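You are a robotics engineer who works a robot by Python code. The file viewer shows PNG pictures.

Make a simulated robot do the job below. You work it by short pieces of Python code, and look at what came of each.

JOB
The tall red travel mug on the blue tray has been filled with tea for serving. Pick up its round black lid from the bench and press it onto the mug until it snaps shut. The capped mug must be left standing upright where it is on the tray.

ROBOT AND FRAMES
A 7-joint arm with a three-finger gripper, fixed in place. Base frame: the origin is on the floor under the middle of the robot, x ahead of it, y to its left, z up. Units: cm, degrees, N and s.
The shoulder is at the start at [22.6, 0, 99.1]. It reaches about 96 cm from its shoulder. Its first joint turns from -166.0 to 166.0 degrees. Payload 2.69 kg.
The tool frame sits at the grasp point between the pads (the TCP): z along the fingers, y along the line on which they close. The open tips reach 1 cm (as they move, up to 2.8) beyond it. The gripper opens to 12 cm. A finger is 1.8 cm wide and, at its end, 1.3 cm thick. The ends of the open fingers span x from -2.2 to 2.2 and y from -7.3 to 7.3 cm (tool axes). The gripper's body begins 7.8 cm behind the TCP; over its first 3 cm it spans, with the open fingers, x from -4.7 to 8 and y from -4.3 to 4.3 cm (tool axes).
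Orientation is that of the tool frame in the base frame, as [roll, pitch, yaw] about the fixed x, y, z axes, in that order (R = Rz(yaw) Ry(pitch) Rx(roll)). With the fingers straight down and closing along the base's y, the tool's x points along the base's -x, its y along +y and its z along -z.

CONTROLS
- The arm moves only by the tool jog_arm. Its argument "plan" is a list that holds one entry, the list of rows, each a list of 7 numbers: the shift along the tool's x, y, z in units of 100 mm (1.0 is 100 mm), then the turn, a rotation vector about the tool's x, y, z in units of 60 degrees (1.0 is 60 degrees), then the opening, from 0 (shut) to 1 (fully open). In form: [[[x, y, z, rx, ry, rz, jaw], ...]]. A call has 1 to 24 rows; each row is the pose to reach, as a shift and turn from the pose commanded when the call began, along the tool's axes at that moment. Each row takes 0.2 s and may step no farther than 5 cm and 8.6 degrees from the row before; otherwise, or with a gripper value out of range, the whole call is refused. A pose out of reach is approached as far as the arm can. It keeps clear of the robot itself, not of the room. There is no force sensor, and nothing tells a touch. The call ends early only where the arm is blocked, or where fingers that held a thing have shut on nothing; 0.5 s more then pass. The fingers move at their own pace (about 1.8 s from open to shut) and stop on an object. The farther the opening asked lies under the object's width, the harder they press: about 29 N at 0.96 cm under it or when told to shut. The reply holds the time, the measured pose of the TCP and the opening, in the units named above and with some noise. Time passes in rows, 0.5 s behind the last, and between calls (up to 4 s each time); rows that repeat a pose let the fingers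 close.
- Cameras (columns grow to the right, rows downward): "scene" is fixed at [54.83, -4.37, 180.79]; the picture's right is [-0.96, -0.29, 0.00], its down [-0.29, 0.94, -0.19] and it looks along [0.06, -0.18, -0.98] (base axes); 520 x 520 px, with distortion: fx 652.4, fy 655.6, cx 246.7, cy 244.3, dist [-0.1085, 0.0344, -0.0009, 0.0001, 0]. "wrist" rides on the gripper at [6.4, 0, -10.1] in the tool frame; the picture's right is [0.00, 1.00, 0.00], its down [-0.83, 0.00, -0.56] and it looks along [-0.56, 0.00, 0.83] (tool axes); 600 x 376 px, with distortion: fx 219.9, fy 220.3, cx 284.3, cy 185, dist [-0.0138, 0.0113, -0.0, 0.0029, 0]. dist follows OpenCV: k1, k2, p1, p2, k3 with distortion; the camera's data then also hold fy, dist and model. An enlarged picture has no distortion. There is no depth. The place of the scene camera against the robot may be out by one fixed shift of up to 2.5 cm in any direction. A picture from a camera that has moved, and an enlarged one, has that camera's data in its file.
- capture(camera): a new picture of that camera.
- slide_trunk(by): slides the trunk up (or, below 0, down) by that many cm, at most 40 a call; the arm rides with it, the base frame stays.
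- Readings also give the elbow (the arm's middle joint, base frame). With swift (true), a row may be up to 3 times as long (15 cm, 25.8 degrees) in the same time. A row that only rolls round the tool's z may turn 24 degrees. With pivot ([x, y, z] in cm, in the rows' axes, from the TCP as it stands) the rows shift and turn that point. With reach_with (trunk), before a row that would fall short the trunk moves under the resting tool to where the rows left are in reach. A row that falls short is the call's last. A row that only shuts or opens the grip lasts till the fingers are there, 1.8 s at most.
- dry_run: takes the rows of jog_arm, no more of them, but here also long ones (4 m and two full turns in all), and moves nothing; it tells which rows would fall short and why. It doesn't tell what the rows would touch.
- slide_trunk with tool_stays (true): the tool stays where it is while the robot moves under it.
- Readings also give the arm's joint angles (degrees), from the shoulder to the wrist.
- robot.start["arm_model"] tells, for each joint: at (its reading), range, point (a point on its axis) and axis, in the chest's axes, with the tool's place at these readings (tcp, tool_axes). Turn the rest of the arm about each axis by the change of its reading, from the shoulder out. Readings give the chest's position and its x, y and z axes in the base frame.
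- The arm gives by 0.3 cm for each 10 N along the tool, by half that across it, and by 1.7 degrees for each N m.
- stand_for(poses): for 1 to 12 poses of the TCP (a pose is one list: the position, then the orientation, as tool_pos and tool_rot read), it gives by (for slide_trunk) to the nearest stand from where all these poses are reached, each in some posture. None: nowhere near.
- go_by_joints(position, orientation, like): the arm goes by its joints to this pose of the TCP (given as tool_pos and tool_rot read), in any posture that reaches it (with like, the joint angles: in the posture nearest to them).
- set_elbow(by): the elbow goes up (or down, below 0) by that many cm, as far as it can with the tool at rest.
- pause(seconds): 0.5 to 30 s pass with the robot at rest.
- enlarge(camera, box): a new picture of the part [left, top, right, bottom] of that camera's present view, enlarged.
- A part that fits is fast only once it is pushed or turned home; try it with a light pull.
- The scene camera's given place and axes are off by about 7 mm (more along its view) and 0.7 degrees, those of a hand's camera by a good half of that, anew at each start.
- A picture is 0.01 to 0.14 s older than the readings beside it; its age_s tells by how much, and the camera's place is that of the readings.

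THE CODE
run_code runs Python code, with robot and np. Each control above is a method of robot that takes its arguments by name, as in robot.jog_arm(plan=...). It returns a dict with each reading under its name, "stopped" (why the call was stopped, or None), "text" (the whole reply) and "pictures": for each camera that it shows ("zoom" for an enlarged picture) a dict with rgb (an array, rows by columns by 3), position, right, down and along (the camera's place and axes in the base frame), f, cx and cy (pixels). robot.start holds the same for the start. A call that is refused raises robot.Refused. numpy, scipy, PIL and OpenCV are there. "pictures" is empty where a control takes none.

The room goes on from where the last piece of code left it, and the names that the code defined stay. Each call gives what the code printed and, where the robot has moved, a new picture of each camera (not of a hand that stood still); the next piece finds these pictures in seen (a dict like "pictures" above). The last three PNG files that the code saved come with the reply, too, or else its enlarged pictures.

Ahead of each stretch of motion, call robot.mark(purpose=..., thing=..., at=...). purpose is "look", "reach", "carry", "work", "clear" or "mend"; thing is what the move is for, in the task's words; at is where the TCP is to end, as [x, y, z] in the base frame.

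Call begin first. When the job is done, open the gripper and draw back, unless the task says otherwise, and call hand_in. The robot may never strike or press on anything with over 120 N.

Request:
begin()

```text
The code runs in /workdir/runs/start0.
clock: 0.0
tool_pos: [31.29, -23.56, 112.89]
tool_rot: [-179.9, 0.1, 180.0]
gripper_width: 12.01
joint angles: [-2.7, 118.4, 39.4, 114.2, 38.1, 115.2, 42.5]
elbow: [53.19, -0.85, 118.9]
trunk travel left (down, up): [-56.8, 4.5]
chest position: [12.63, -0.09, 99.2]
chest axes: [[1.0, 0.0, 0.0], [0.0, 1.0, 0.0], [0.0, 0.0, 1.0]]
at 0 s; pictures: scene, wrist
```

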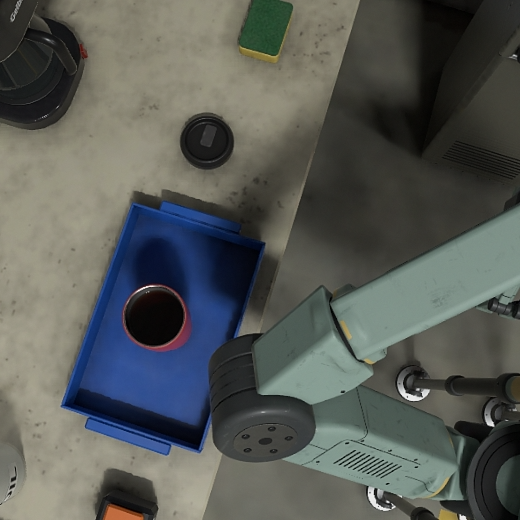

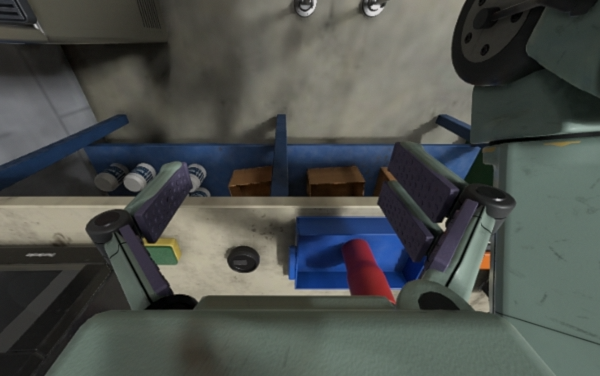

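```python
print(robot.start.keys())
for k,v in robot.start.items():
    if k!='pictures': print(k,v)
for c,p in robot.start['pictures'].items():
    print(c,{k:v for k,v in p.items() if k!='rgb'})
from PIL import Image
z1=robot.enlarge(camera='scene',box=[165,100,250,185])
z2=robot.enlarge(camera='scene',box=[110,270,205,365])
z3=robot.enlarge(camera='wrist',box=[210,230,280,290])
for i,z in enumerate([z1,z2,z3]):
    p=z['pictures']['zoom']
    print({k:v for k,v in p.items() if k!='rgb'},p['rgb'].shape)
    Image.fromarray(p['rgb']).save(f'z{i}.png')
```

```text
dict_keys(['stopped', 'text', 'clock', 'tool_pos', 'tool_rot', 'gripper_width', 'joint angles', 'elbow', 'trunk travel left (down, up)', 'chest position', 'chest axes', 'pictures', 'arm_model'])
stopped None
text clock: 0.0
tool_pos: [31.29, -23.56, 112.89]
tool_rot: [-179.9, 0.1, 180.0]
gripper_width: 12.01
joint angles: [-2.7, 118.4, 39.4, 114.2, 38.1, 115.2, 42.5]
elbow: [53.19, -0.85, 118.9]
trunk travel left (down, up): [-56.8, 4.5]
chest position: [12.63, -0.09, 99.2]
chest axes: [[1.0, 0.0, 0.0], [0.0, 1.0, 0.0], [0.0, 0.0, 1.0]]
clock 0.0
tool_pos [31.29, -23.56, 112.89]
tool_rot [-179.9, 0.1, 180.0]
gripper_width 12.01
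joint angles [-2.7, 118.4, 39.4, 114.2, 38.1, 115.2, 42.5]
elbow [53.19, -0.85, 118.9]
trunk travel left (down, up) [-56.8, 4.5]
chest position [12.63, -0.09, 99.2]
chest axes [[1.0, 0.0, 0.0], [0.0, 1.0, 0.0], [0.0, 0.0, 1.0]]
arm_model {'at': [-2.73, 118.4, 39.36, 114.2, 38.12, 115.16, 42.53], 'range': [[-164.0, 164.0], [-66.0, 124.0], [-147.0, 147.0], [2.0, 147.0], [-164.0, 164.0], [-115.0, 115.0], [-172.0, 172.0]], 'point': [[10.0, 0.0, 10.0], [10.0, 0.0, 0.0], [19.49, 0.45, 5.14], [40.44, -0.79, 19.52], [35.09, -8.63, 26.94], [18.74, -23.59, 37.35], [18.75, -23.59, 30.35]], 'axis': [[0.0, 0.0, -1.0], [0.0476, -0.9989, 0.0], [0.8786, 0.0419, 0.4756], [0.3381, -0.758, -0.5578], [-0.6677, -0.6109, 0.4254], [0.6754, -0.7375, 0.0011], [0.0006, -0.001, -1.0]], 'slides': [False, False, False, False, False, False, False], 'tcp': [18.76, -23.61, 13.81], 'tool_axes': [[-1.0, 0.0008, -0.0006], [0.0008, 1.0, -0.001], [0.0006, -0.001, -1.0]]}
scene {'position': array([ 54.83,  -4.37, 180.79]), 'right': array([-0.9563, -0.2923,  0.    ]), 'down': array([-0.287 ,  0.9388, -0.1906]), 'along': array([ 0.0557, -0.1823, -0.9817]), 'f': 652.4, 'cx': 246.7, 'cy': 244.3, 'fy': 655.6, 'dist': array([-1.085e-01,  3.440e-02, -9.000e-04,  1.000e-04,  0.000e+00]), 'model': 'radial', 'age_s': 0.072}
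wrist {'position': array([ 24.88, -23.53, 123.12]), 'right': array([-0.0028,  1.    , -0.001 ]), 'down': array([0.8313, 0.0028, 0.5558]), 'along': array([ 5.558e-01,  7.000e-04, -8.313e-01]), 'f': 219.9, 'cx': 284.3, 'cy': 185.0, 'fy': 220.3, 'dist': array([-0.0138,  0.0113, -0.    ,  0.0029,  0.    ]), 'model': 'radial', 'age_s': 0.029}
{'position': array([ 54.83,  -4.37, 180.79]), 'right': array([-0.9563, -0.2923,  0.    ]), 'down': array([-0.287 ,  0.9388, -0.1906]), 'along': array([ 0.0557, -0.1823, -0.9817]), 'f': 3968.4, 'cx': 499.9, 'cy': 879.0, 'age_s': 0.072} (520, 520, 3)
{'position': array([ 54.83,  -4.37, 180.79]), 'right': array([-0.9563, -0.2923,  0.    ]), 'down': array([-0.287 ,  0.9388, -0.1906]), 'along': array([ 0.0557, -0.1823, -0.9817]), 'f': 3525.4, 'cx': 745.4, 'cy': -136.6, 'age_s': 0.072} (520, 520, 3)
{'position': array([ 24.88, -23.53, 123.12]), 'right': array([-0.0028,  1.    , -0.001 ]), 'down': array([0.8313, 0.0028, 0.5558]), 'along': array([ 5.558e-01,  7.000e-04, -8.313e-01]), 'f': 1370.4, 'cx': 546.9, 'cy': -280.2, 'age_s': 0.029} (377, 600, 3)
at 0 s; pictures: z0.png, z1.png, z2.png
```

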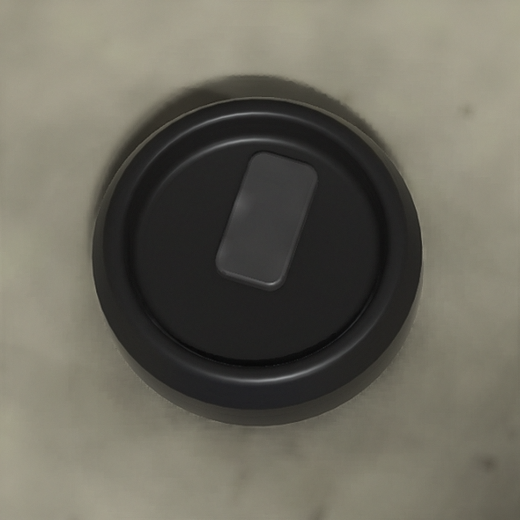

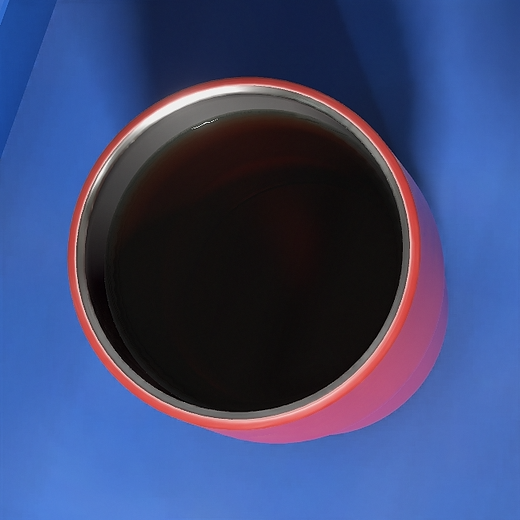

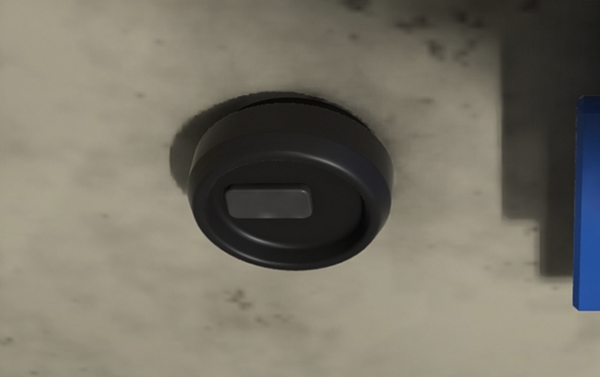

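```python
import cv2
from scipy.spatial.transform import Rotation as Rot
def ray(p,u,v):
    f=p['f'];fy=p.get('fy',f)
    if 'dist' in p and p['dist'] is not None:
        K=np.array([[f,0,p['cx']],[0,fy,p['cy']],[0,0,1]])
        x,y=cv2.undistortPoints(np.array([[[u,v]]],float),K,np.array(p['dist']))[0,0]
    else:
        x=(u-p['cx'])/f;y=(v-p['cy'])/fy
    d=x*np.array(p['right'])+y*np.array(p['down'])+np.array(p['along'])
    return np.array(p['position'],float),d/np.linalg.norm(d)
def tri(*rs):
    A=np.zeros((3,3));b=np.zeros(3)
    for o,d in rs:
        M=np.eye(3)-np.outer(d,d);A+=M;b+=M@o
    X=np.linalg.solve(A,b)
    return X,[np.linalg.norm(np.cross(X-o,d)) for o,d in rs]
def onz(r,z):
    o,d=r;return o+d*(z-o[2])/d[2]
def proj(p,X):
    X=np.atleast_2d(X)-np.array(p['position'])
    c=np.stack([X@p['right'],X@p['down'],X@p['along']],1)
    if 'dist' in p:
        K=np.array([[p['f'],0,p['cx']],[0,p['fy'],p['cy']],[0,0,1]])
        return cv2.projectPoints(c,np.zeros(3),np.zeros(3),K,np.array(p['dist']))[0][:,0]
    return np.stack([p['f']*c[:,0]/c[:,2]+p['cx'],p['f']*c[:,1]/c[:,2]+p['cy']],1)
Z1=z1['pictures']['zoom'];Z2=z2['pictures']['zoom'];Z3=z3['pictures']['zoom']
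S0=robot.start['pictures']['scene'];W0=robot.start['pictures']['wrist']
print('slider',tri(ray(Z1,267,219),ray(Z3,269,203)))
print('tray corners')
print(tri(ray(S0,265,242),ray(W0,297,218)))
print(tri(ray(S0,133,204),ray(W0,295,288)))
print('sponge',tri(ray(S0,277,56),ray(W0,173,246)))
z4=robot.enlarge(camera='wrist',box=[320,220,420,310]);Z4=z4['pictures']['zoom']
z5=robot.enlarge(camera='wrist',box=[270,200,440,310]);Z5=z5['pictures']['zoom']
z6=robot.enlarge(camera='scene',box=[40,180,300,470]);Z6=z6['pictures']['zoom']
for i,p in enumerate([Z4,Z5,Z6]): Image.fromarray(p['rgb']).save(f'z{i}.png')
```

```text
slider (array([ 70.13334052, -34.72169053,  89.45665159]), [np.float64(0.5081536620327317), np.float64(0.5081536620327342)])
tray corners
(array([ 57.34980842, -21.71083176,  87.93866887]), [np.float64(1.0275137898843196), np.float64(1.0275137898843083)])
(array([ 76.75880334, -21.22459741,  91.94658691]), [np.float64(0.4631890091790972), np.float64(0.4631890091790987)])
sponge (array([ 64.20085464, -49.62565931,  89.60939126]), [np.float64(0.7212325251271682), np.float64(0.7212325251271765)])
at 0 s; pictures: z0.png, z1.png, z2.png
```

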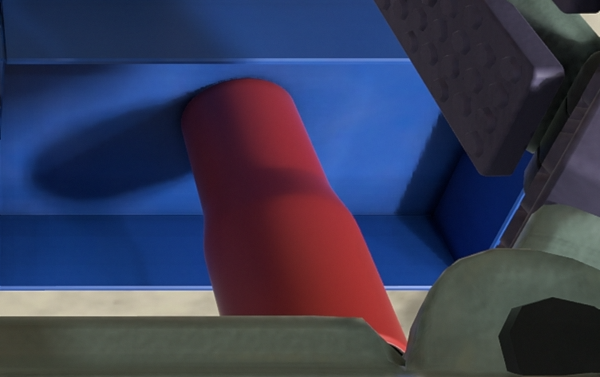

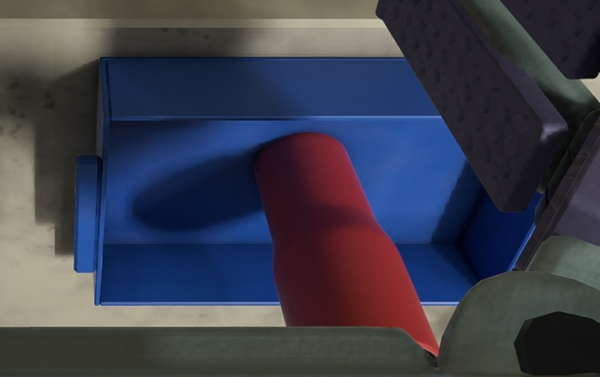

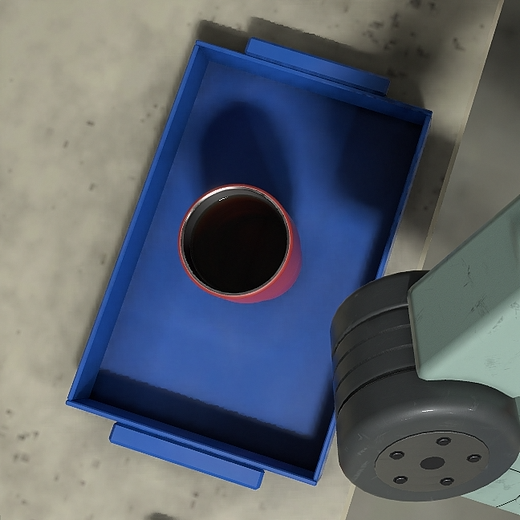

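```python
def zoom(cam,box):
    r=robot.enlarge(camera=cam,box=[int(b) for b in box]);p=r['pictures']['zoom'];return p
def mosaic(cam,box,tile,scale):
    # stitches enlarged pictures to one pinhole picture
    l,t,r,b=box;tw,th=tile
    ps=[]
    for y in np.linspace(t,b-th,max(1,int(np.ceil((b-t-th)/(th*0.85)))+1)):
        for x in np.linspace(l,r-tw,max(1,int(np.ceil((r-l-tw)/(tw*0.85)))+1)):
            ps.append(zoom(cam,[x,y,x+tw,y+th]))
    base=robot.start['pictures'][cam]
    f=base['f']*scale;cx=(base['cx']-l)*scale;cy=(base['cy']-t)*scale
    W=int((r-l)*scale);H=int((b-t)*scale)
    acc=np.zeros((H,W,3),np.float32);ww=np.zeros((H,W),np.float32)
    for p in ps:
        s=f/p['f'];M=np.array([[s,0,cx-s*p['cx']],[0,s,cy-s*p['cy']]])
        h,w=p['rgb'].shape[:2]
        m=np.outer(np.minimum(np.arange(h),np.arange(h)[::-1]).clip(0,30),np.minimum(np.arange(w),np.arange(w)[::-1]).clip(0,30)).astype(np.float32)
        mm=cv2.warpAffine(m,M,(W,H))
        acc+=cv2.warpAffine(p['rgb'].astype(np.float32),M,(W,H),borderMode=cv2.BORDER_REPLICATE)*mm[...,None];ww+=mm
    out=dict(rgb=(acc/np.maximum(ww,1e-6)[...,None]).clip(0,255).astype(np.uint8),f=f,cx=cx,cy=cy)
    for k in ['position','right','down','along']: out[k]=np.mean([p[k] for p in ps],0)
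    out['sd']=np.std([p['position'] for p in ps],0);out['n']=len(ps)
    return out
MW0=mosaic('wrist',[120,185,440,315],(100,63),5)
MS0=mosaic('scene',[0,0,370,520],(130,130),4)
print(MW0['position'],MW0['sd'],MW0['n'],MS0['n'])
Image.fromarray(MW0['rgb']).save('mw0.png');Image.fromarray(MS0['rgb']).save('ms0.png')
r=robot.capture(camera='wrist');print({k:v for k,v in r.items() if k!='pictures'})
print(robot.dry_run(plan=[[[-3.5,-1.05,0.2,0,0,0,1],[-3.9,-1.15,2.4,0,0,0,1],[-3.9,-1.15,0.1,0,0,0,0.6],[-4.1,1.8,0.1,0,0,0,0.6],[-4.1,1.8,0.9,0,0,0,0.6]]])['text'])
```

```text
[ 24.88 -23.53 123.12] [0.00000000e+00 0.00000000e+00 4.26325641e-14] 12 20
{'stopped': None, 'text': 'taken', 'taken': ''}
every row is in reach
at 0 s; pictures: scene, wrist, mw0.png
```

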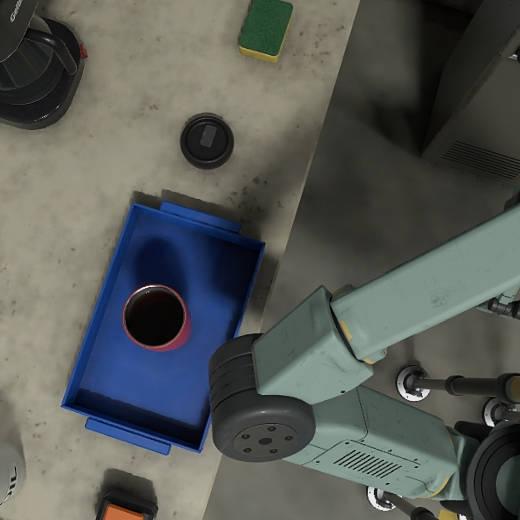

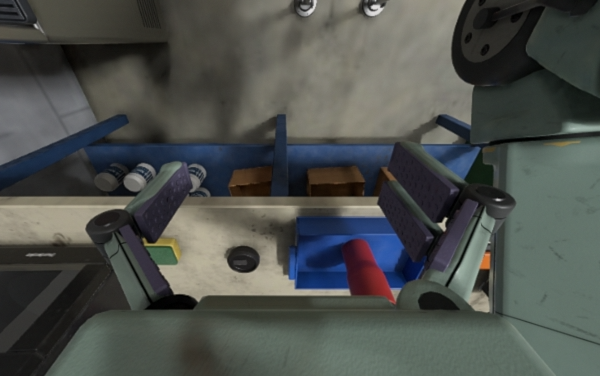

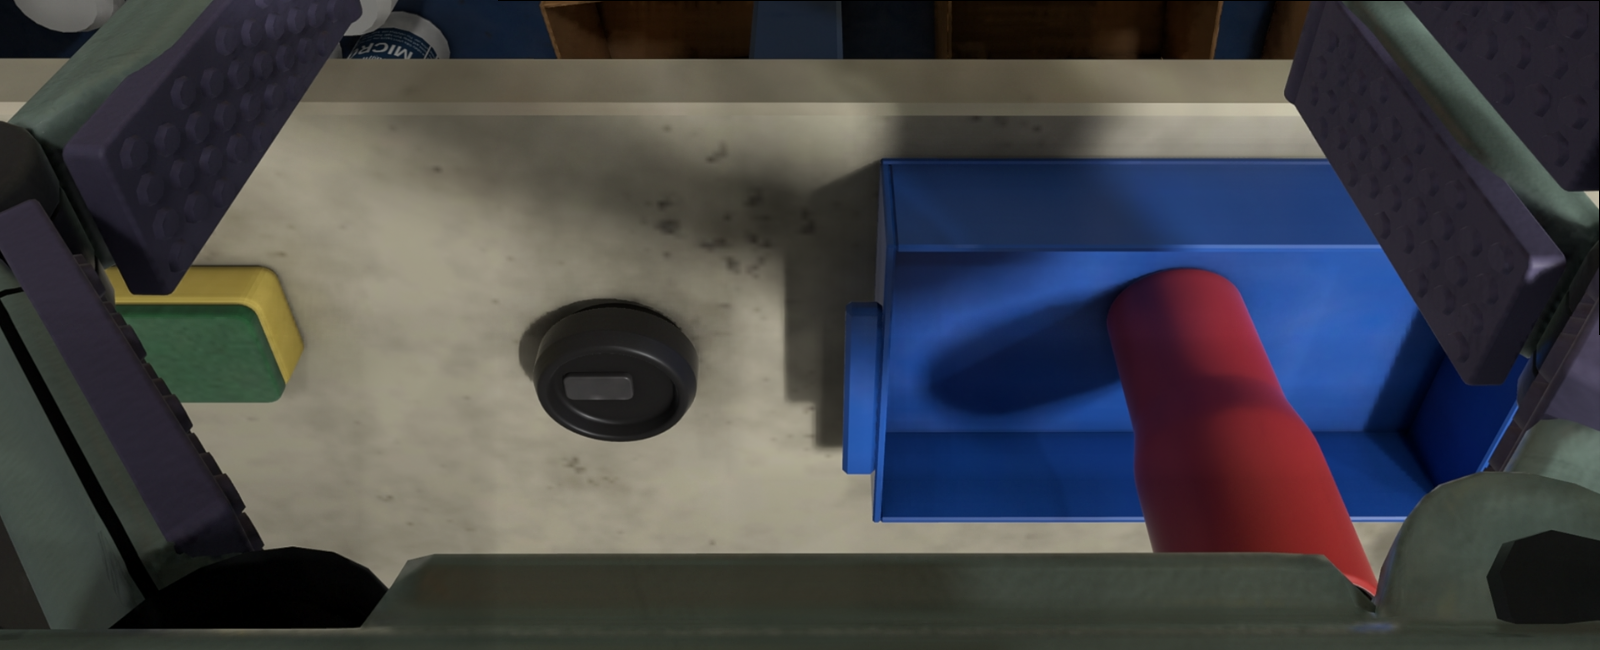

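```python
R0=np.array([[-1,0,0],[0,1,0],[0,0,-1.]])
cmd=dict(p=np.array([31.35,-23.62,112.95]),R=R0.copy(),g=1.0)
log=[]
def rows_for(pts,Rs,gs):
    rows=[]
    for p,R,g in zip(pts,Rs,gs):
        d=cmd['R'].T@(np.array(p)-cmd['p'])/10
        rv=Rot.from_matrix(cmd['R'].T@R).as_rotvec(degrees=True)/60
        rows.append([float(v) for v in [*d,*rv,g]])
    return rows
def run(pts,Rs=None,gs=None):
    n=len(pts)
    if Rs is None: Rs=[cmd['R']]*n
    if gs is None: gs=[cmd['g']]*n
    r=robot.jog_arm(plan=[rows_for(pts,Rs,gs)])
    cmd.update(p=np.array(pts[-1],float),R=Rs[-1],g=gs[-1])
    print(r['text']);print('stopped',r['stopped'],'cmd',cmd['p'].round(2),cmd['g'])
    log.append((dict(cmd),r))
    return r
def ease(n):
    t=np.arange(1,n+1)/n;return t*t*(3-2*t)
def move(p,n,g=None,R=None):
    p=np.array(p,float);s=ease(n)
    g=cmd['g'] if g is None else g
    R=cmd['R'] if R is None else R
    rv=Rot.from_matrix(cmd['R'].T@R).as_rotvec()
    return run([cmd['p']+(p-cmd['p'])*a for a in s],[cmd['R']@Rot.from_rotvec(rv*a).as_matrix() for a in s],[cmd['g']+(g-cmd['g'])*a for a in s])
robot.mark(purpose='reach',thing='round black lid',at=[70,-35,90])
r1=move([64,-32.5,110.5],14,g=0.88)
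print({k:v for k,v in r1['pictures']['wrist'].items() if k!='rgb'} if r1['pictures'] else None)
```

```text
clock: 3.3
tool_pos: [63.94, -32.62, 110.46]
tool_rot: [180.0, -0.3, 179.7]
gripper_width: 10.71
joint angles: [-2.2, 118.3, 71.1, 69.4, 67.4, 115.8, 103.0]
elbow: [53.87, -2.26, 117.29]
joints allow a turn about the tool's z of: [70.0, -270.0]
trunk travel left (down, up): [-56.8, 4.5]
chest position: [12.63, -0.09, 99.24]
chest axes: [[1.0, 0.0, 0.0001], [0.0, 1.0, 0.0], [-0.0001, 0.0, 1.0]]
stopped None cmd [ 64.  -32.5 110.5] 0.88
None
at 3 s; pictures: scene, wrist
```

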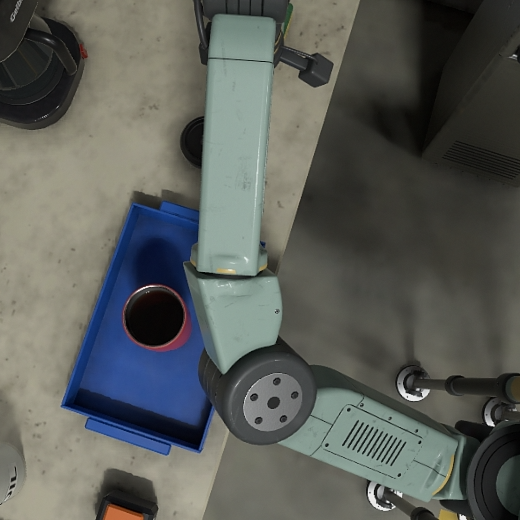

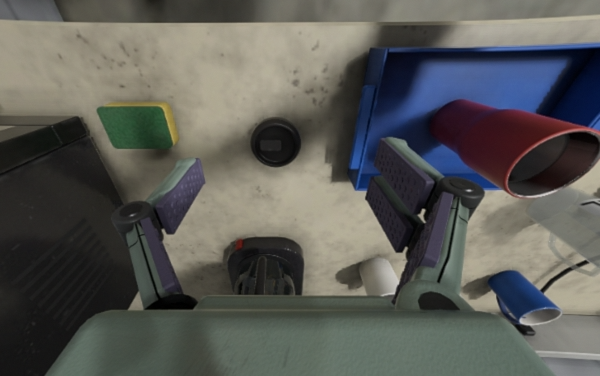

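```python
W1=seen['wrist'];print({k:v for k,v in W1.items() if k!='rgb'})
MW1=mosaic('wrist',[60,10,600,260],(100,63),4)
L1=zoom('wrist',[226,111,326,174]);M1=zoom('wrist',[480,122,600,202])
Image.fromarray(MW1['rgb']).save('mw1.png');Image.fromarray(L1['rgb']).save('l1.png');Image.fromarray(M1['rgb']).save('m1.png')
```

```text
{'position': array([ 57.48, -32.42, 120.68]), 'right': array([0.0018, 1.    , 0.    ]), 'down': array([ 0.8337, -0.0015,  0.5521]), 'along': array([ 0.5521, -0.001 , -0.8337]), 'f': 219.9, 'cx': 284.3, 'cy': 185.0, 'fy': 220.3, 'dist': array([-0.0138,  0.0113, -0.    ,  0.0029,  0.    ]), 'model': 'radial', 'age_s': 0.034}
at 3 s; pictures: l1.png, m1.png
```

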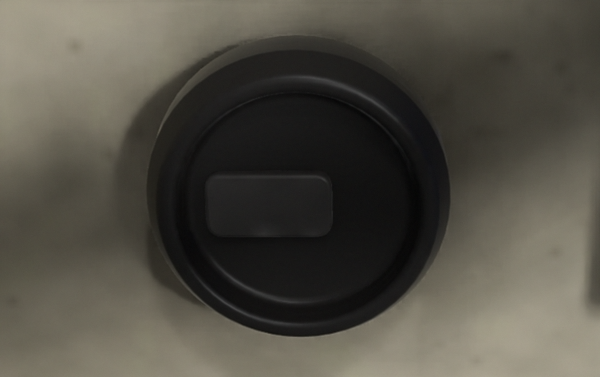

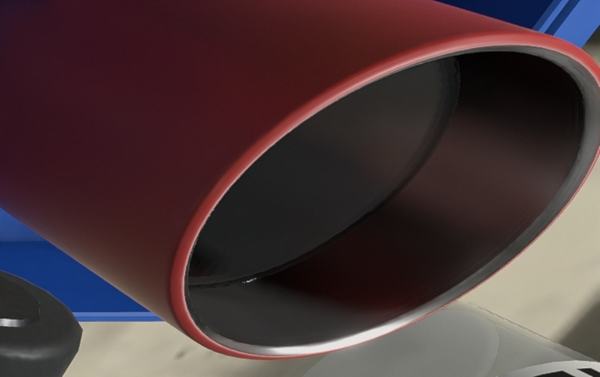

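View /workdir/runs/start0/ms0.png

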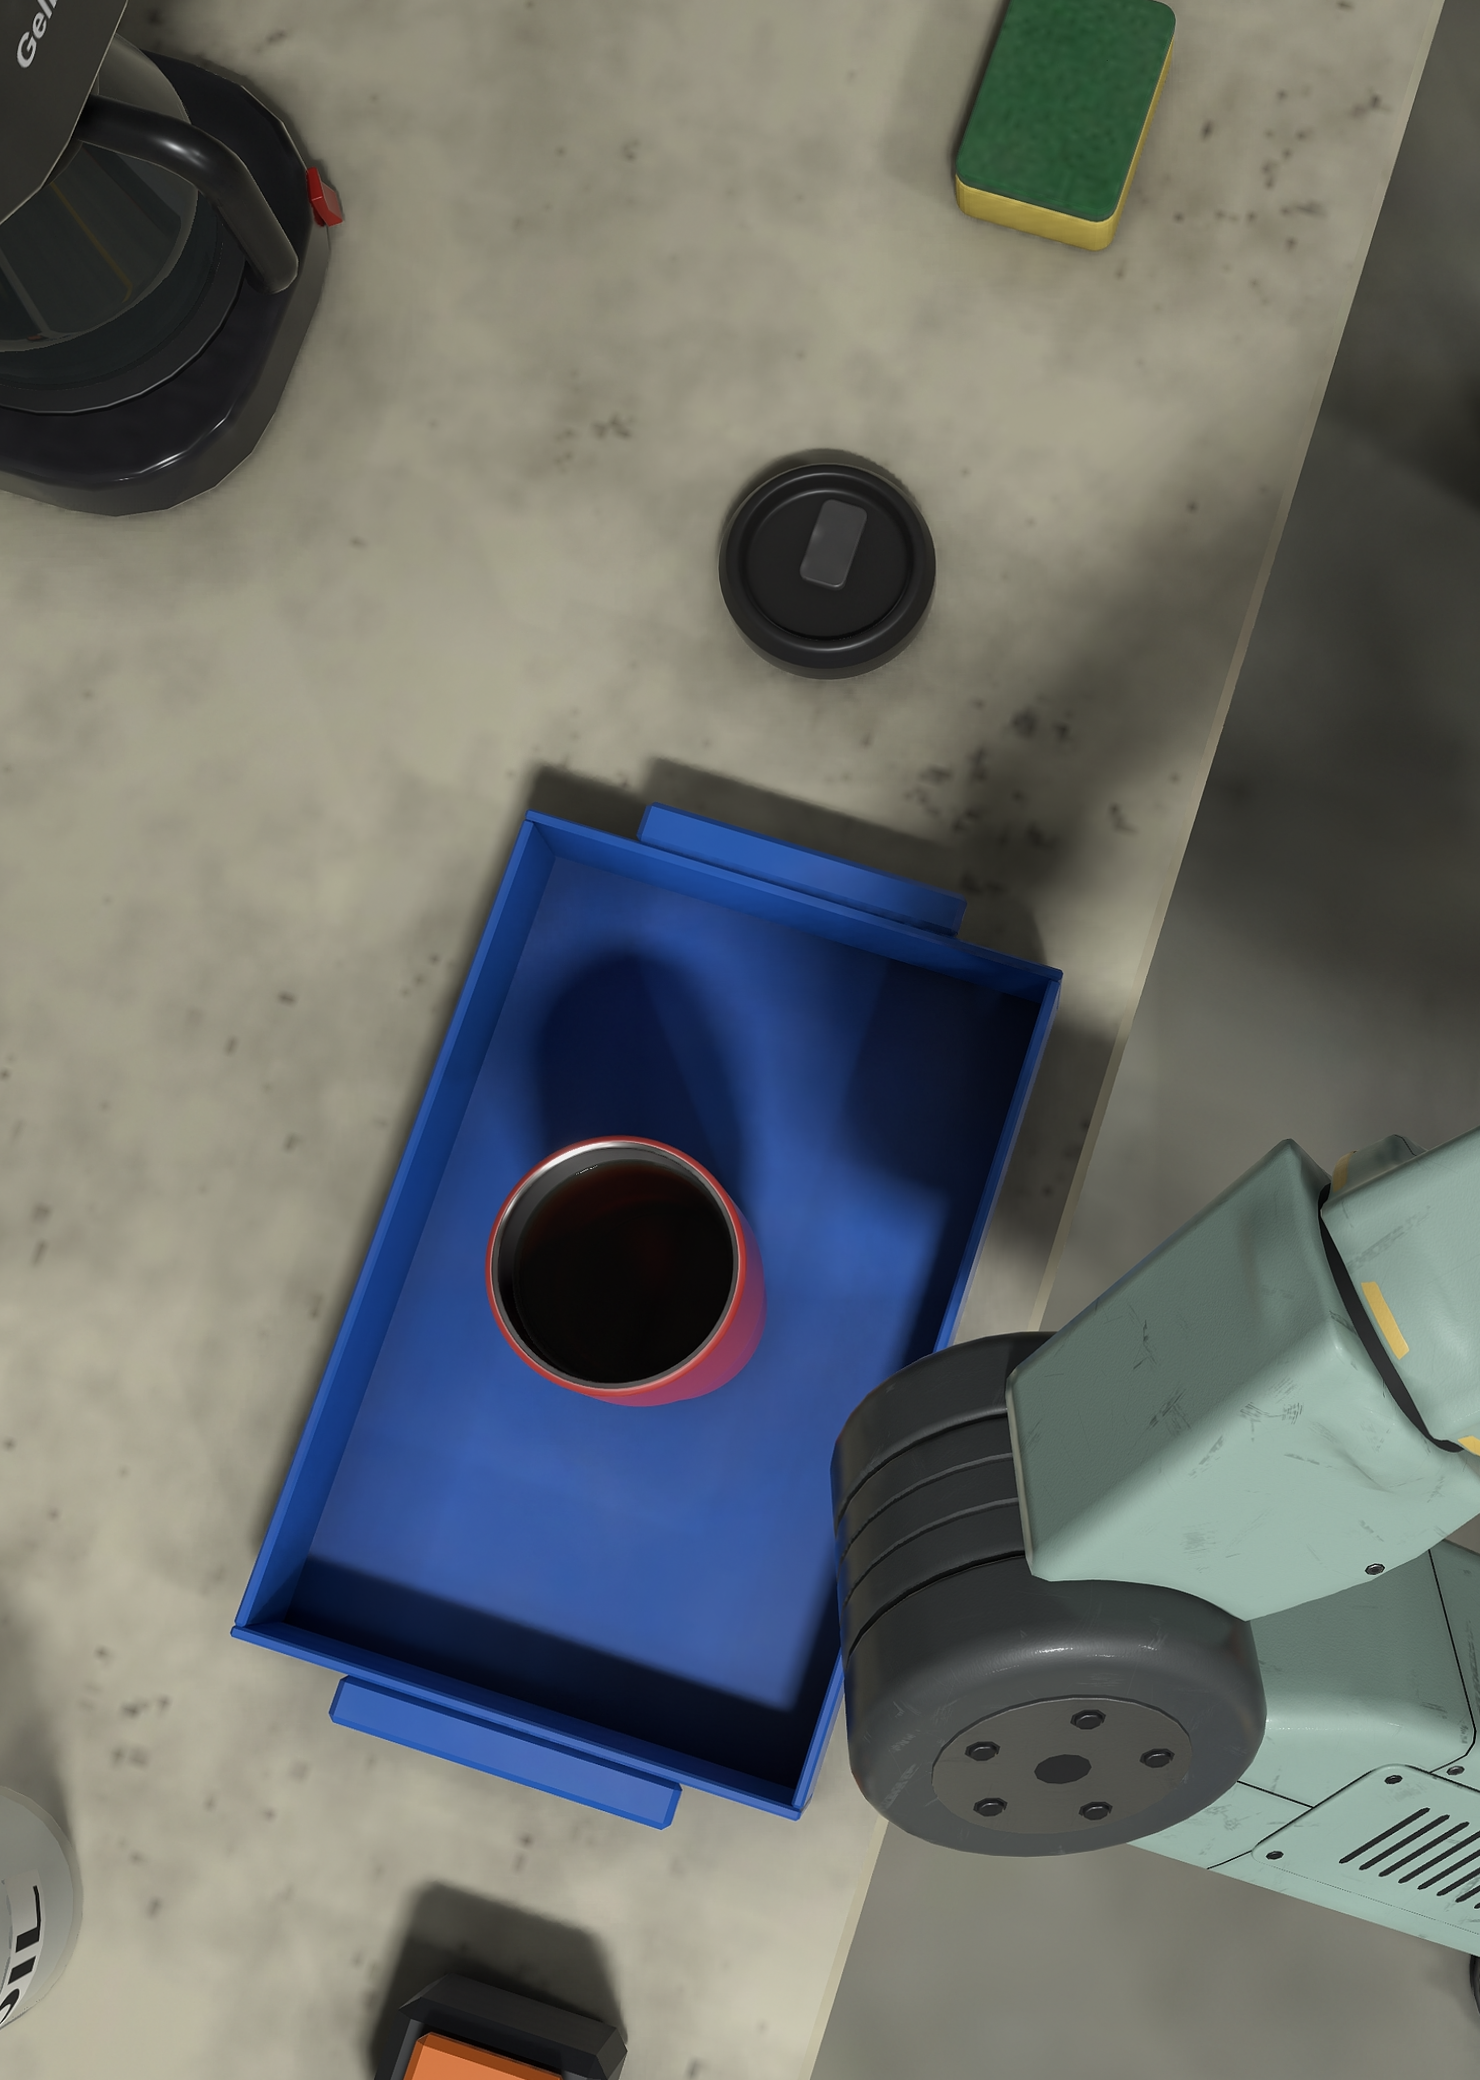

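View /workdir/runs/start0/mw1.png

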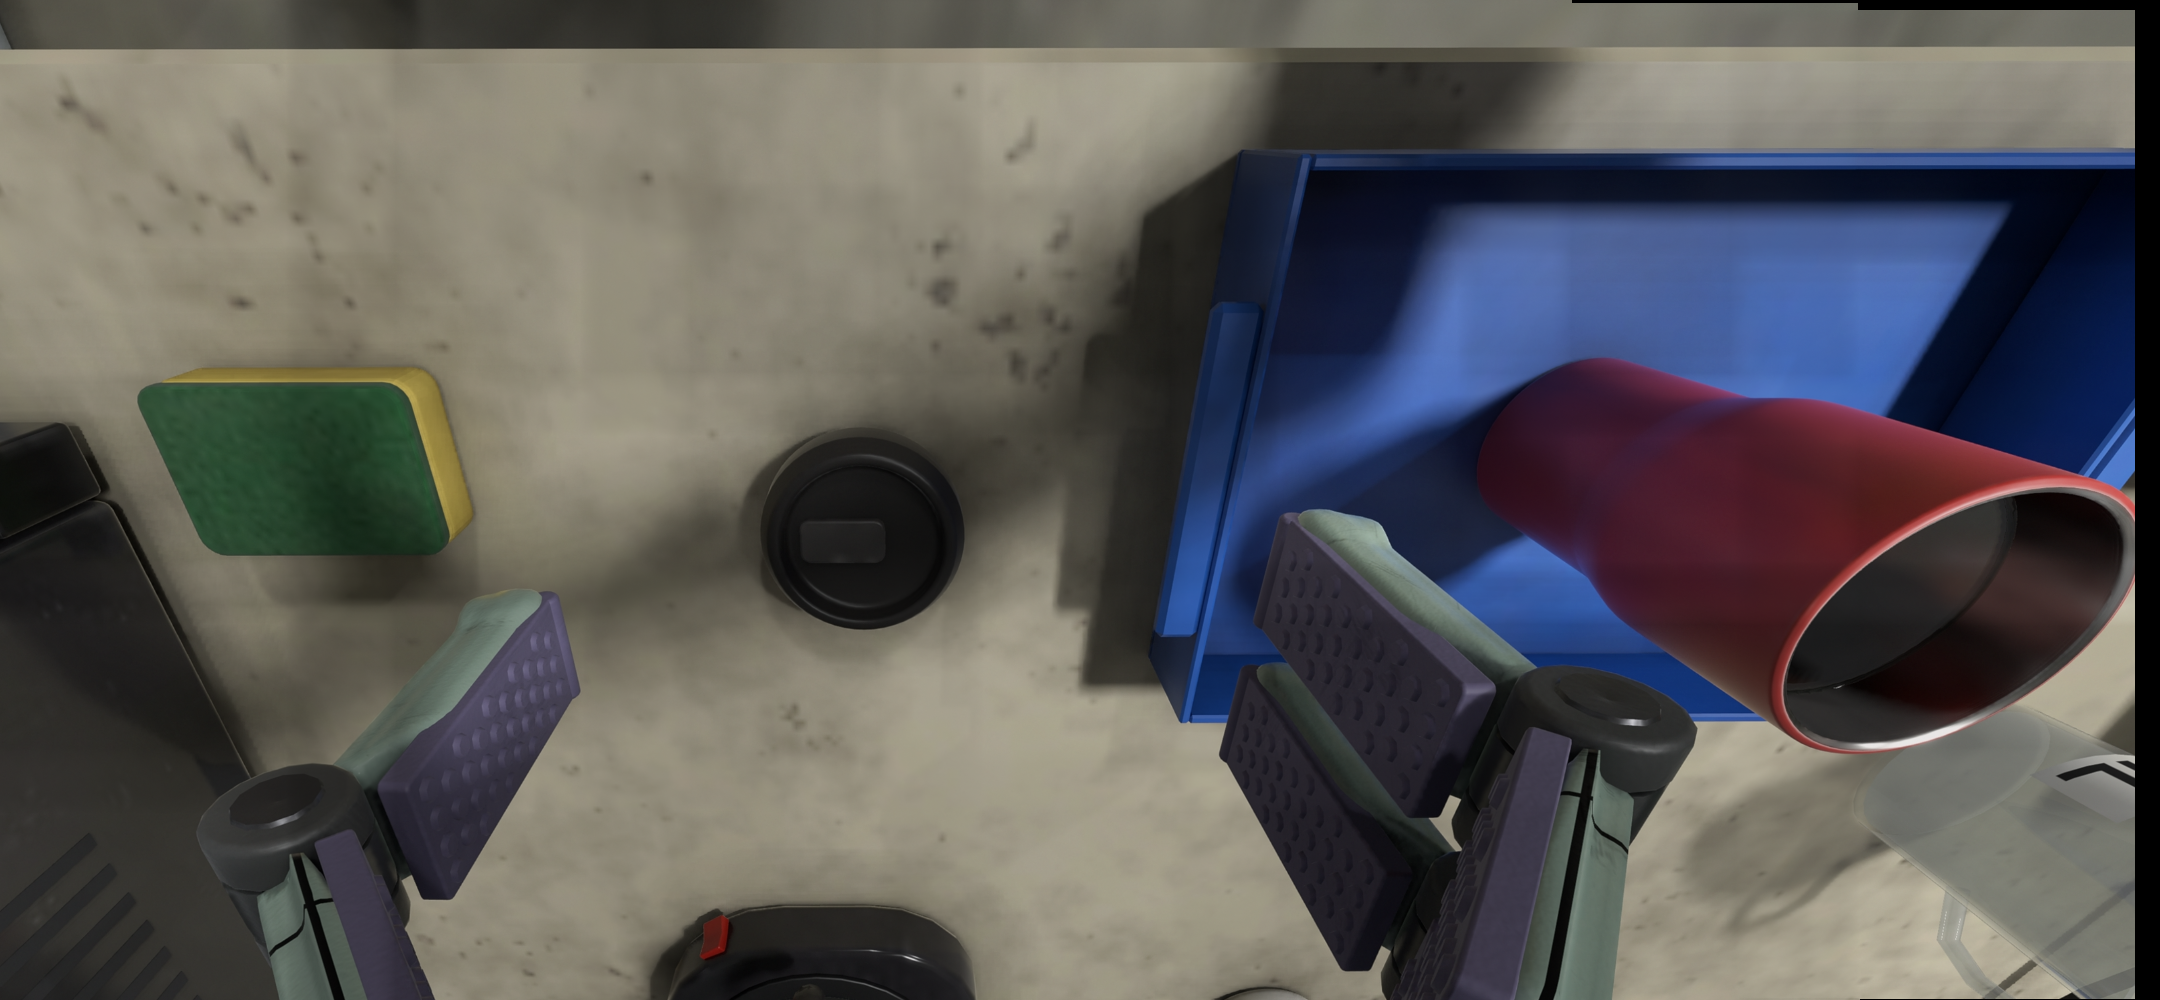

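```python
from scipy.optimize import least_squares
from scipy import ndimage as ndi
print(MW1['position'],MW1['right'],MW1['along'],zoom('wrist',[226,111,326,174])['position'])
pts={'A':{'w0':(437,169),'w1':(646,178),'s':(1192,506)},
'B':{'w0':(671,226),'w1':(941,292),'s':(1023,722)},
'C':{'w0':(667,129),'w1':(959,91),'s':(1168,776)},
'D':{'w0':(575,463),'w1':(792,714),'s':(614,428)},
'E':{'w0':(712,542),'w1':(942,838),'s':(357,542)},
'F':{'w1':(240,302),'s':(1206,129)},
'G':{'w1':(349,302),'s':(1180,217)},
'H':{'w0':(1037,128),'w1':(1457,90),'s':(1049,1191)},
't1':{'w0':(889,246),'w1':(1305,158),'s':(1060,973)},
't2':{'w0':(877,520),'w1':(1185,721),'s':(528,815)},
'sl':{'w0':(598,388),'w1':(843,542),'s':(833,543)}}
V={'w0':MW0,'w1':MW1,'s':MS0}
for k,o in pts.items():
    if 'w0' in o:
        X,e=tri(ray(MW0,*o['w0']),ray(MW1,*o['w1']));print(k,X.round(2),np.round(e,2),(onz(ray(MS0,*o['s']),X[2])-X).round(2))
def edge_pts(p,center,ell,chan,n=120,w=14,sign=1):
    # ell: cv2 ellipse; looks along normals for the strongest step of chan
    (cx,cy),(a,b),th=ell;th=np.radians(th);out=[]
    Rm=np.array([[np.cos(th),-np.sin(th)],[np.sin(th),np.cos(th)]])
    for t in np.linspace(0,2*np.pi,n,endpoint=False):
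        q=Rm@[a/2*np.cos(t),b/2*np.sin(t)]+[cx,cy];nn=Rm@[np.cos(t)/a,np.sin(t)/b];nn/=np.linalg.norm(nn)
        s=np.arange(-w,w,0.25);xy=q[None]+s[:,None]*nn
        if xy.min()<1 or xy[:,0].max()>chan.shape[1]-2 or xy[:,1].max()>chan.shape[0]-2: continue
        v=ndi.map_coordinates(chan,[xy[:,1],xy[:,0]],order=1);g=sign*ndi.gaussian_filter1d(v,3,order=1)
        out.append(xy[np.argmax(g)])
    return np.array(out)
def redness(p):
    a=p['rgb'].astype(float);return (a[...,0]-a[...,1])/(a[...,0]+a[...,1]+30)
e1=cv2.fitEllipse(np.array([(185,290),(200,233),(260,157),(350,90),(450,51),(520,43),(580,62),(598,165),(540,243),(450,304),(350,346),(280,357),(215,345)],np.float32))
rimW1=edge_pts(M1,None,e1,redness(M1),w=5)
e2=cv2.fitEllipse(np.array([(76,255),(243,85),(410,250),(243,419),(125,133),(360,132),(360,370),(125,370)],np.float32))
rimS=edge_pts(Z2,None,e2,redness(Z2),w=6)
def draw(p,sets,name,gamma=1,sc=2):
    im=(255*(p['rgb']/255.)**gamma).astype(np.uint8);im=cv2.resize(im,None,fx=sc,fy=sc,interpolation=cv2.INTER_CUBIC)
    cols=[(0,255,0),(255,255,0),(0,255,255),(255,0,255),(255,128,0)]
    for i,s in enumerate(sets):
        for u,v in s: cv2.circle(im,(int(round((u+.5)*sc-.5)),int(round((v+.5)*sc-.5))),1,cols[i%5],-1)
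    Image.fromarray(im).save(name)
draw(M1,[rimW1],'a.png');draw(Z2,[rimS],'b.png');draw(Z3,[],'c.png',gamma=0.5)
```

```text
[ 57.48 -32.42 120.68] [0.0018 1.     0.    ] [ 0.5521 -0.001  -0.8337] [ 57.48 -32.42 120.68]
A [ 59.19 -41.01  85.75] [0.01 0.01] [-1.12 -0.97  0.  ]
B [ 62.83 -30.72  85.66] [0.11 0.11] [-1.03 -1.12  0.  ]
C [ 56.77 -30.37  85.74] [0.03 0.03] [-0.82 -1.03  0.  ]
D [ 81.29 -37.43  85.95] [0.07 0.07] [-1.01 -0.99  0.  ]
E [ 89.23 -30.07  85.97] [0.04 0.04] [-1.03 -1.08  0.  ]
H [ 56.78 -13.95  85.55] [0.08 0.08] [-1.05 -1.15  0.  ]
t1 [ 58.48 -20.71  91.08] [0.02 0.02] [-0.96 -1.21  0.  ]
t2 [ 78.09 -20.64  91.2 ] [0.06 0.06] [-0.94 -1.22  0.  ]
sl [ 71.43 -34.58  88.34] [0. 0.] [-1.04 -1.06  0.  ]
at 3 s; pictures: a.png, b.png, c.png
```

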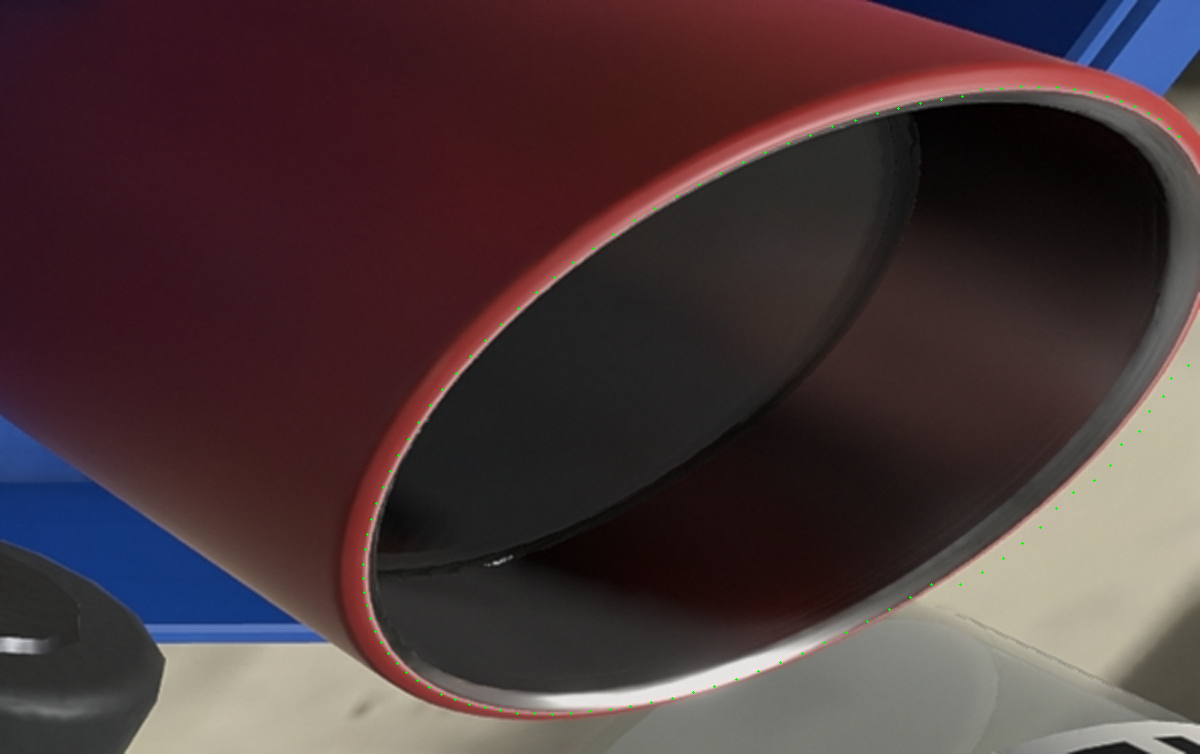

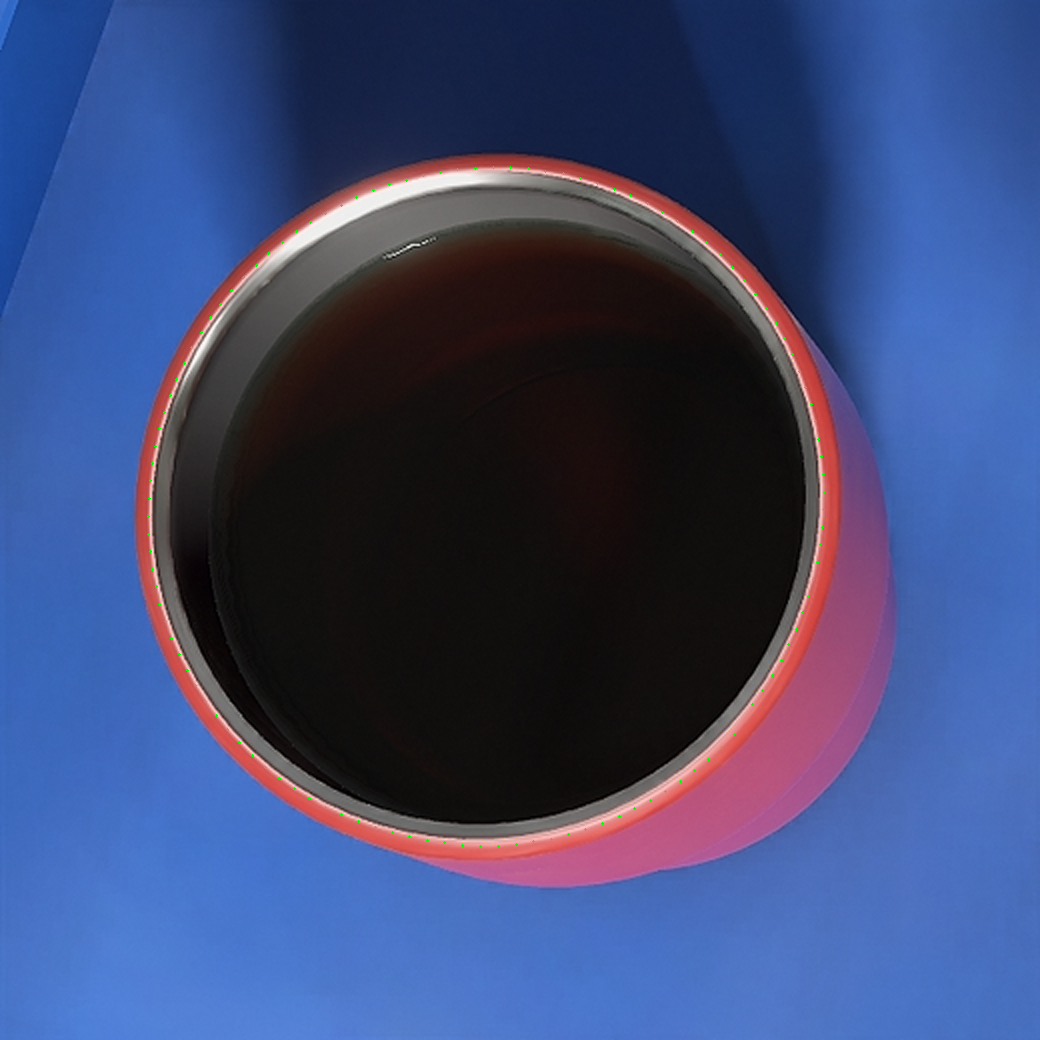

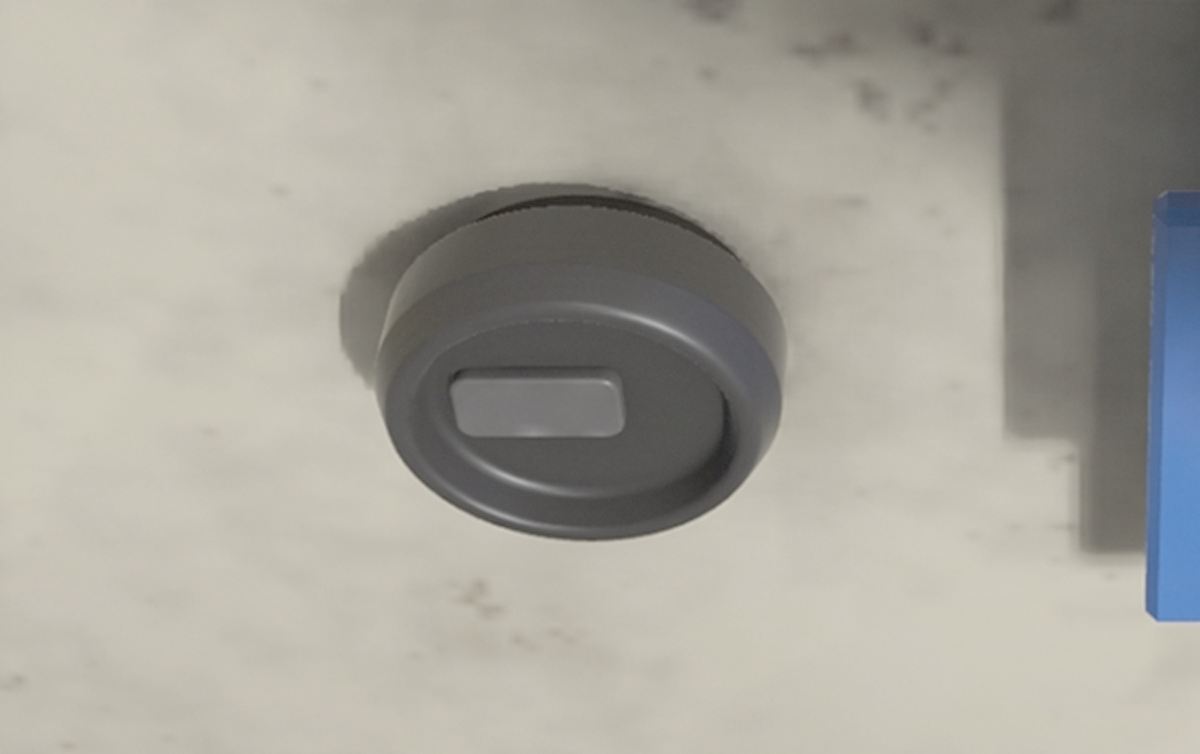

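```python
rimW1=rimW1[~((rimW1[:,0]>470)&(rimW1[:,1]>150))]
def adj(p,mount=None,world=None):
    q=dict(p);C=np.stack([p['right'],p['down'],p['along']],1);C=Rot.from_matrix(C).as_matrix();pos=np.array(p['position'],float)
    if mount is not None:
        pos=pos+C@mount[:3];C=C@Rot.from_rotvec(mount[3:],degrees=True).as_matrix()
    if world is not None:
        pos=pos+world[:3];C=Rot.from_rotvec(world[3:],degrees=True).as_matrix()@C
    q.update(position=pos,right=C[:,0],down=C[:,1],along=C[:,2]);return q
def onzs(p,uv,z):
    uv=np.atleast_2d(uv);d=((uv[:,:1]-p['cx'])/p['f'])*p['right']+((uv[:,1:]-p['cy'])/p['f'])*p['down']+p['along']
    return p['position']+d*((z-p['position'][2])/d[:,2:])
def BA(pts,V,rims,extra=None):
    wv=[k for k in V if k!='s'];names=list(pts)
    X0=[tri(*[ray(V[v],*uv) for v,uv in pts[k].items()])[0] for k in names]
    def unpack(x):
        d=dict(mount=x[:6],s=x[6:12],bz=x[12],rim=x[13:17]);i=17
        for v in wv: d[v]=x[i:i+6];i+=6
        d['X']=dict(zip(names,x[i:].reshape(-1,3)));return d
    def cam(d,v,p): return adj(p,None,d['s']) if v=='s' else adj(p,d['mount'],d[v])
    def res(x):
        d=unpack(x);r=[d['mount']/[.25,.25,.25,.3,.3,.3],d['s']/[1.5,1.5,1.5,.5,.5,.5]]
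        for v in wv: r.append(d[v]/[.06,.06,.06,.12,.12,.12])
        cs={v:cam(d,v,V[v]) for v in V}
        for k in names:
            for v,uv in pts[k].items(): r.append((proj(cs[v],d['X'][k])[0]-uv)/1.5)
            if k[0].isupper(): r.append([(d['X'][k][2]-d['bz'])/0.01])
        for v,p,uv in rims:
            P=onzs(cam(d,v,p),uv,d['rim'][2]);r.append((np.linalg.norm(P[:,:2]-d['rim'][:2],axis=1)-d['rim'][3])/0.08)
        if extra: r.append(extra(d))
        return np.concatenate(r)
    x0=np.concatenate([np.zeros(12),[85.8,70,-5,104,3.7],np.zeros(6*len(wv)),np.ravel(X0)])
    s=least_squares(res,x0,loss='soft_l1');d=unpack(s.x);sd=unpack(np.sqrt(np.diag(np.linalg.inv(s.jac.T@s.jac))))
    for k in d:
        if k!='X': print(k,np.round(d[k],2),'+-',np.round(sd[k],2))
    print({k:v.round(2).tolist() for k,v in d['X'].items() if not k[0].isupper()},'cost',s.cost,np.abs(s.fun).max())
    d['cam']=lambda v,p:cam(d,v,p)
    return d
D=BA(pts,V,[('s',Z2,rimS),('w1',M1,rimW1)])
def circ(c,r,z,n=90): t=np.linspace(0,2*np.pi,n,endpoint=False);return np.stack([c[0]+r*np.cos(t),c[1]+r*np.sin(t),z+0*t],1)
def fitcirc(obs,x0):
    def res(x): return np.concatenate([np.linalg.norm(onzs(p,np.array(uv,float),x[2])[:,:2]-x[:2],axis=1)-x[3] for p,uv in obs])
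    s=least_squares(res,x0);return s.x.round(2),np.abs(s.fun).max().round(3)
cS=D['cam']('s',Z1);c0=D['cam']('w0',Z3);c1=D['cam']('w1',L1)
print('skirt bottom',fitcirc([(cS,[(260,425),(180,406),(340,404),(400,340),(115,340)]),(c0,[(240,110),(285,103),(330,110),(370,130),(208,131),(386,150)]),(c1,[(300,35),(230,52),(370,51),(420,96),(180,95)])],[71.4,-33.5,86.5,4]))
draw(L1,[],'a.png',gamma=0.5);draw(Z1,[],'b.png',gamma=0.5)
```

```text
mount [-0.04 -0.   -0.01  0.07  0.33  0.23] +- [0.25 0.25 0.25 0.15 0.19 0.23]
s [ 0.2   2.6  -0.18 -0.72 -0.43  0.19] +- [0.41 0.49 0.44 0.3  0.23 0.24]
bz 85.55 +- 0.3
rim [ 68.33  -5.69 101.4    3.79] +- [0.29 0.3  0.28 0.02]
w0 [ 0.    0.   -0.01 -0.02  0.05  0.01] +- [0.06 0.06 0.06 0.11 0.11 0.1 ]
w1 [-0.   -0.    0.01  0.08 -0.03 -0.01] +- [0.06 0.06 0.06 0.13 0.11 0.1 ]
{'t1': [58.45, -20.47, 91.02], 't2': [78.19, -20.39, 91.05], 'sl': [71.49, -34.37, 88.07]} cost 14.699345181912955 3.377378997637455
skirt bottom (array([ 71.49, -33.58,  86.42,   4.03]), np.float64(0.074))
at 3 s; pictures: a.png, b.png
```

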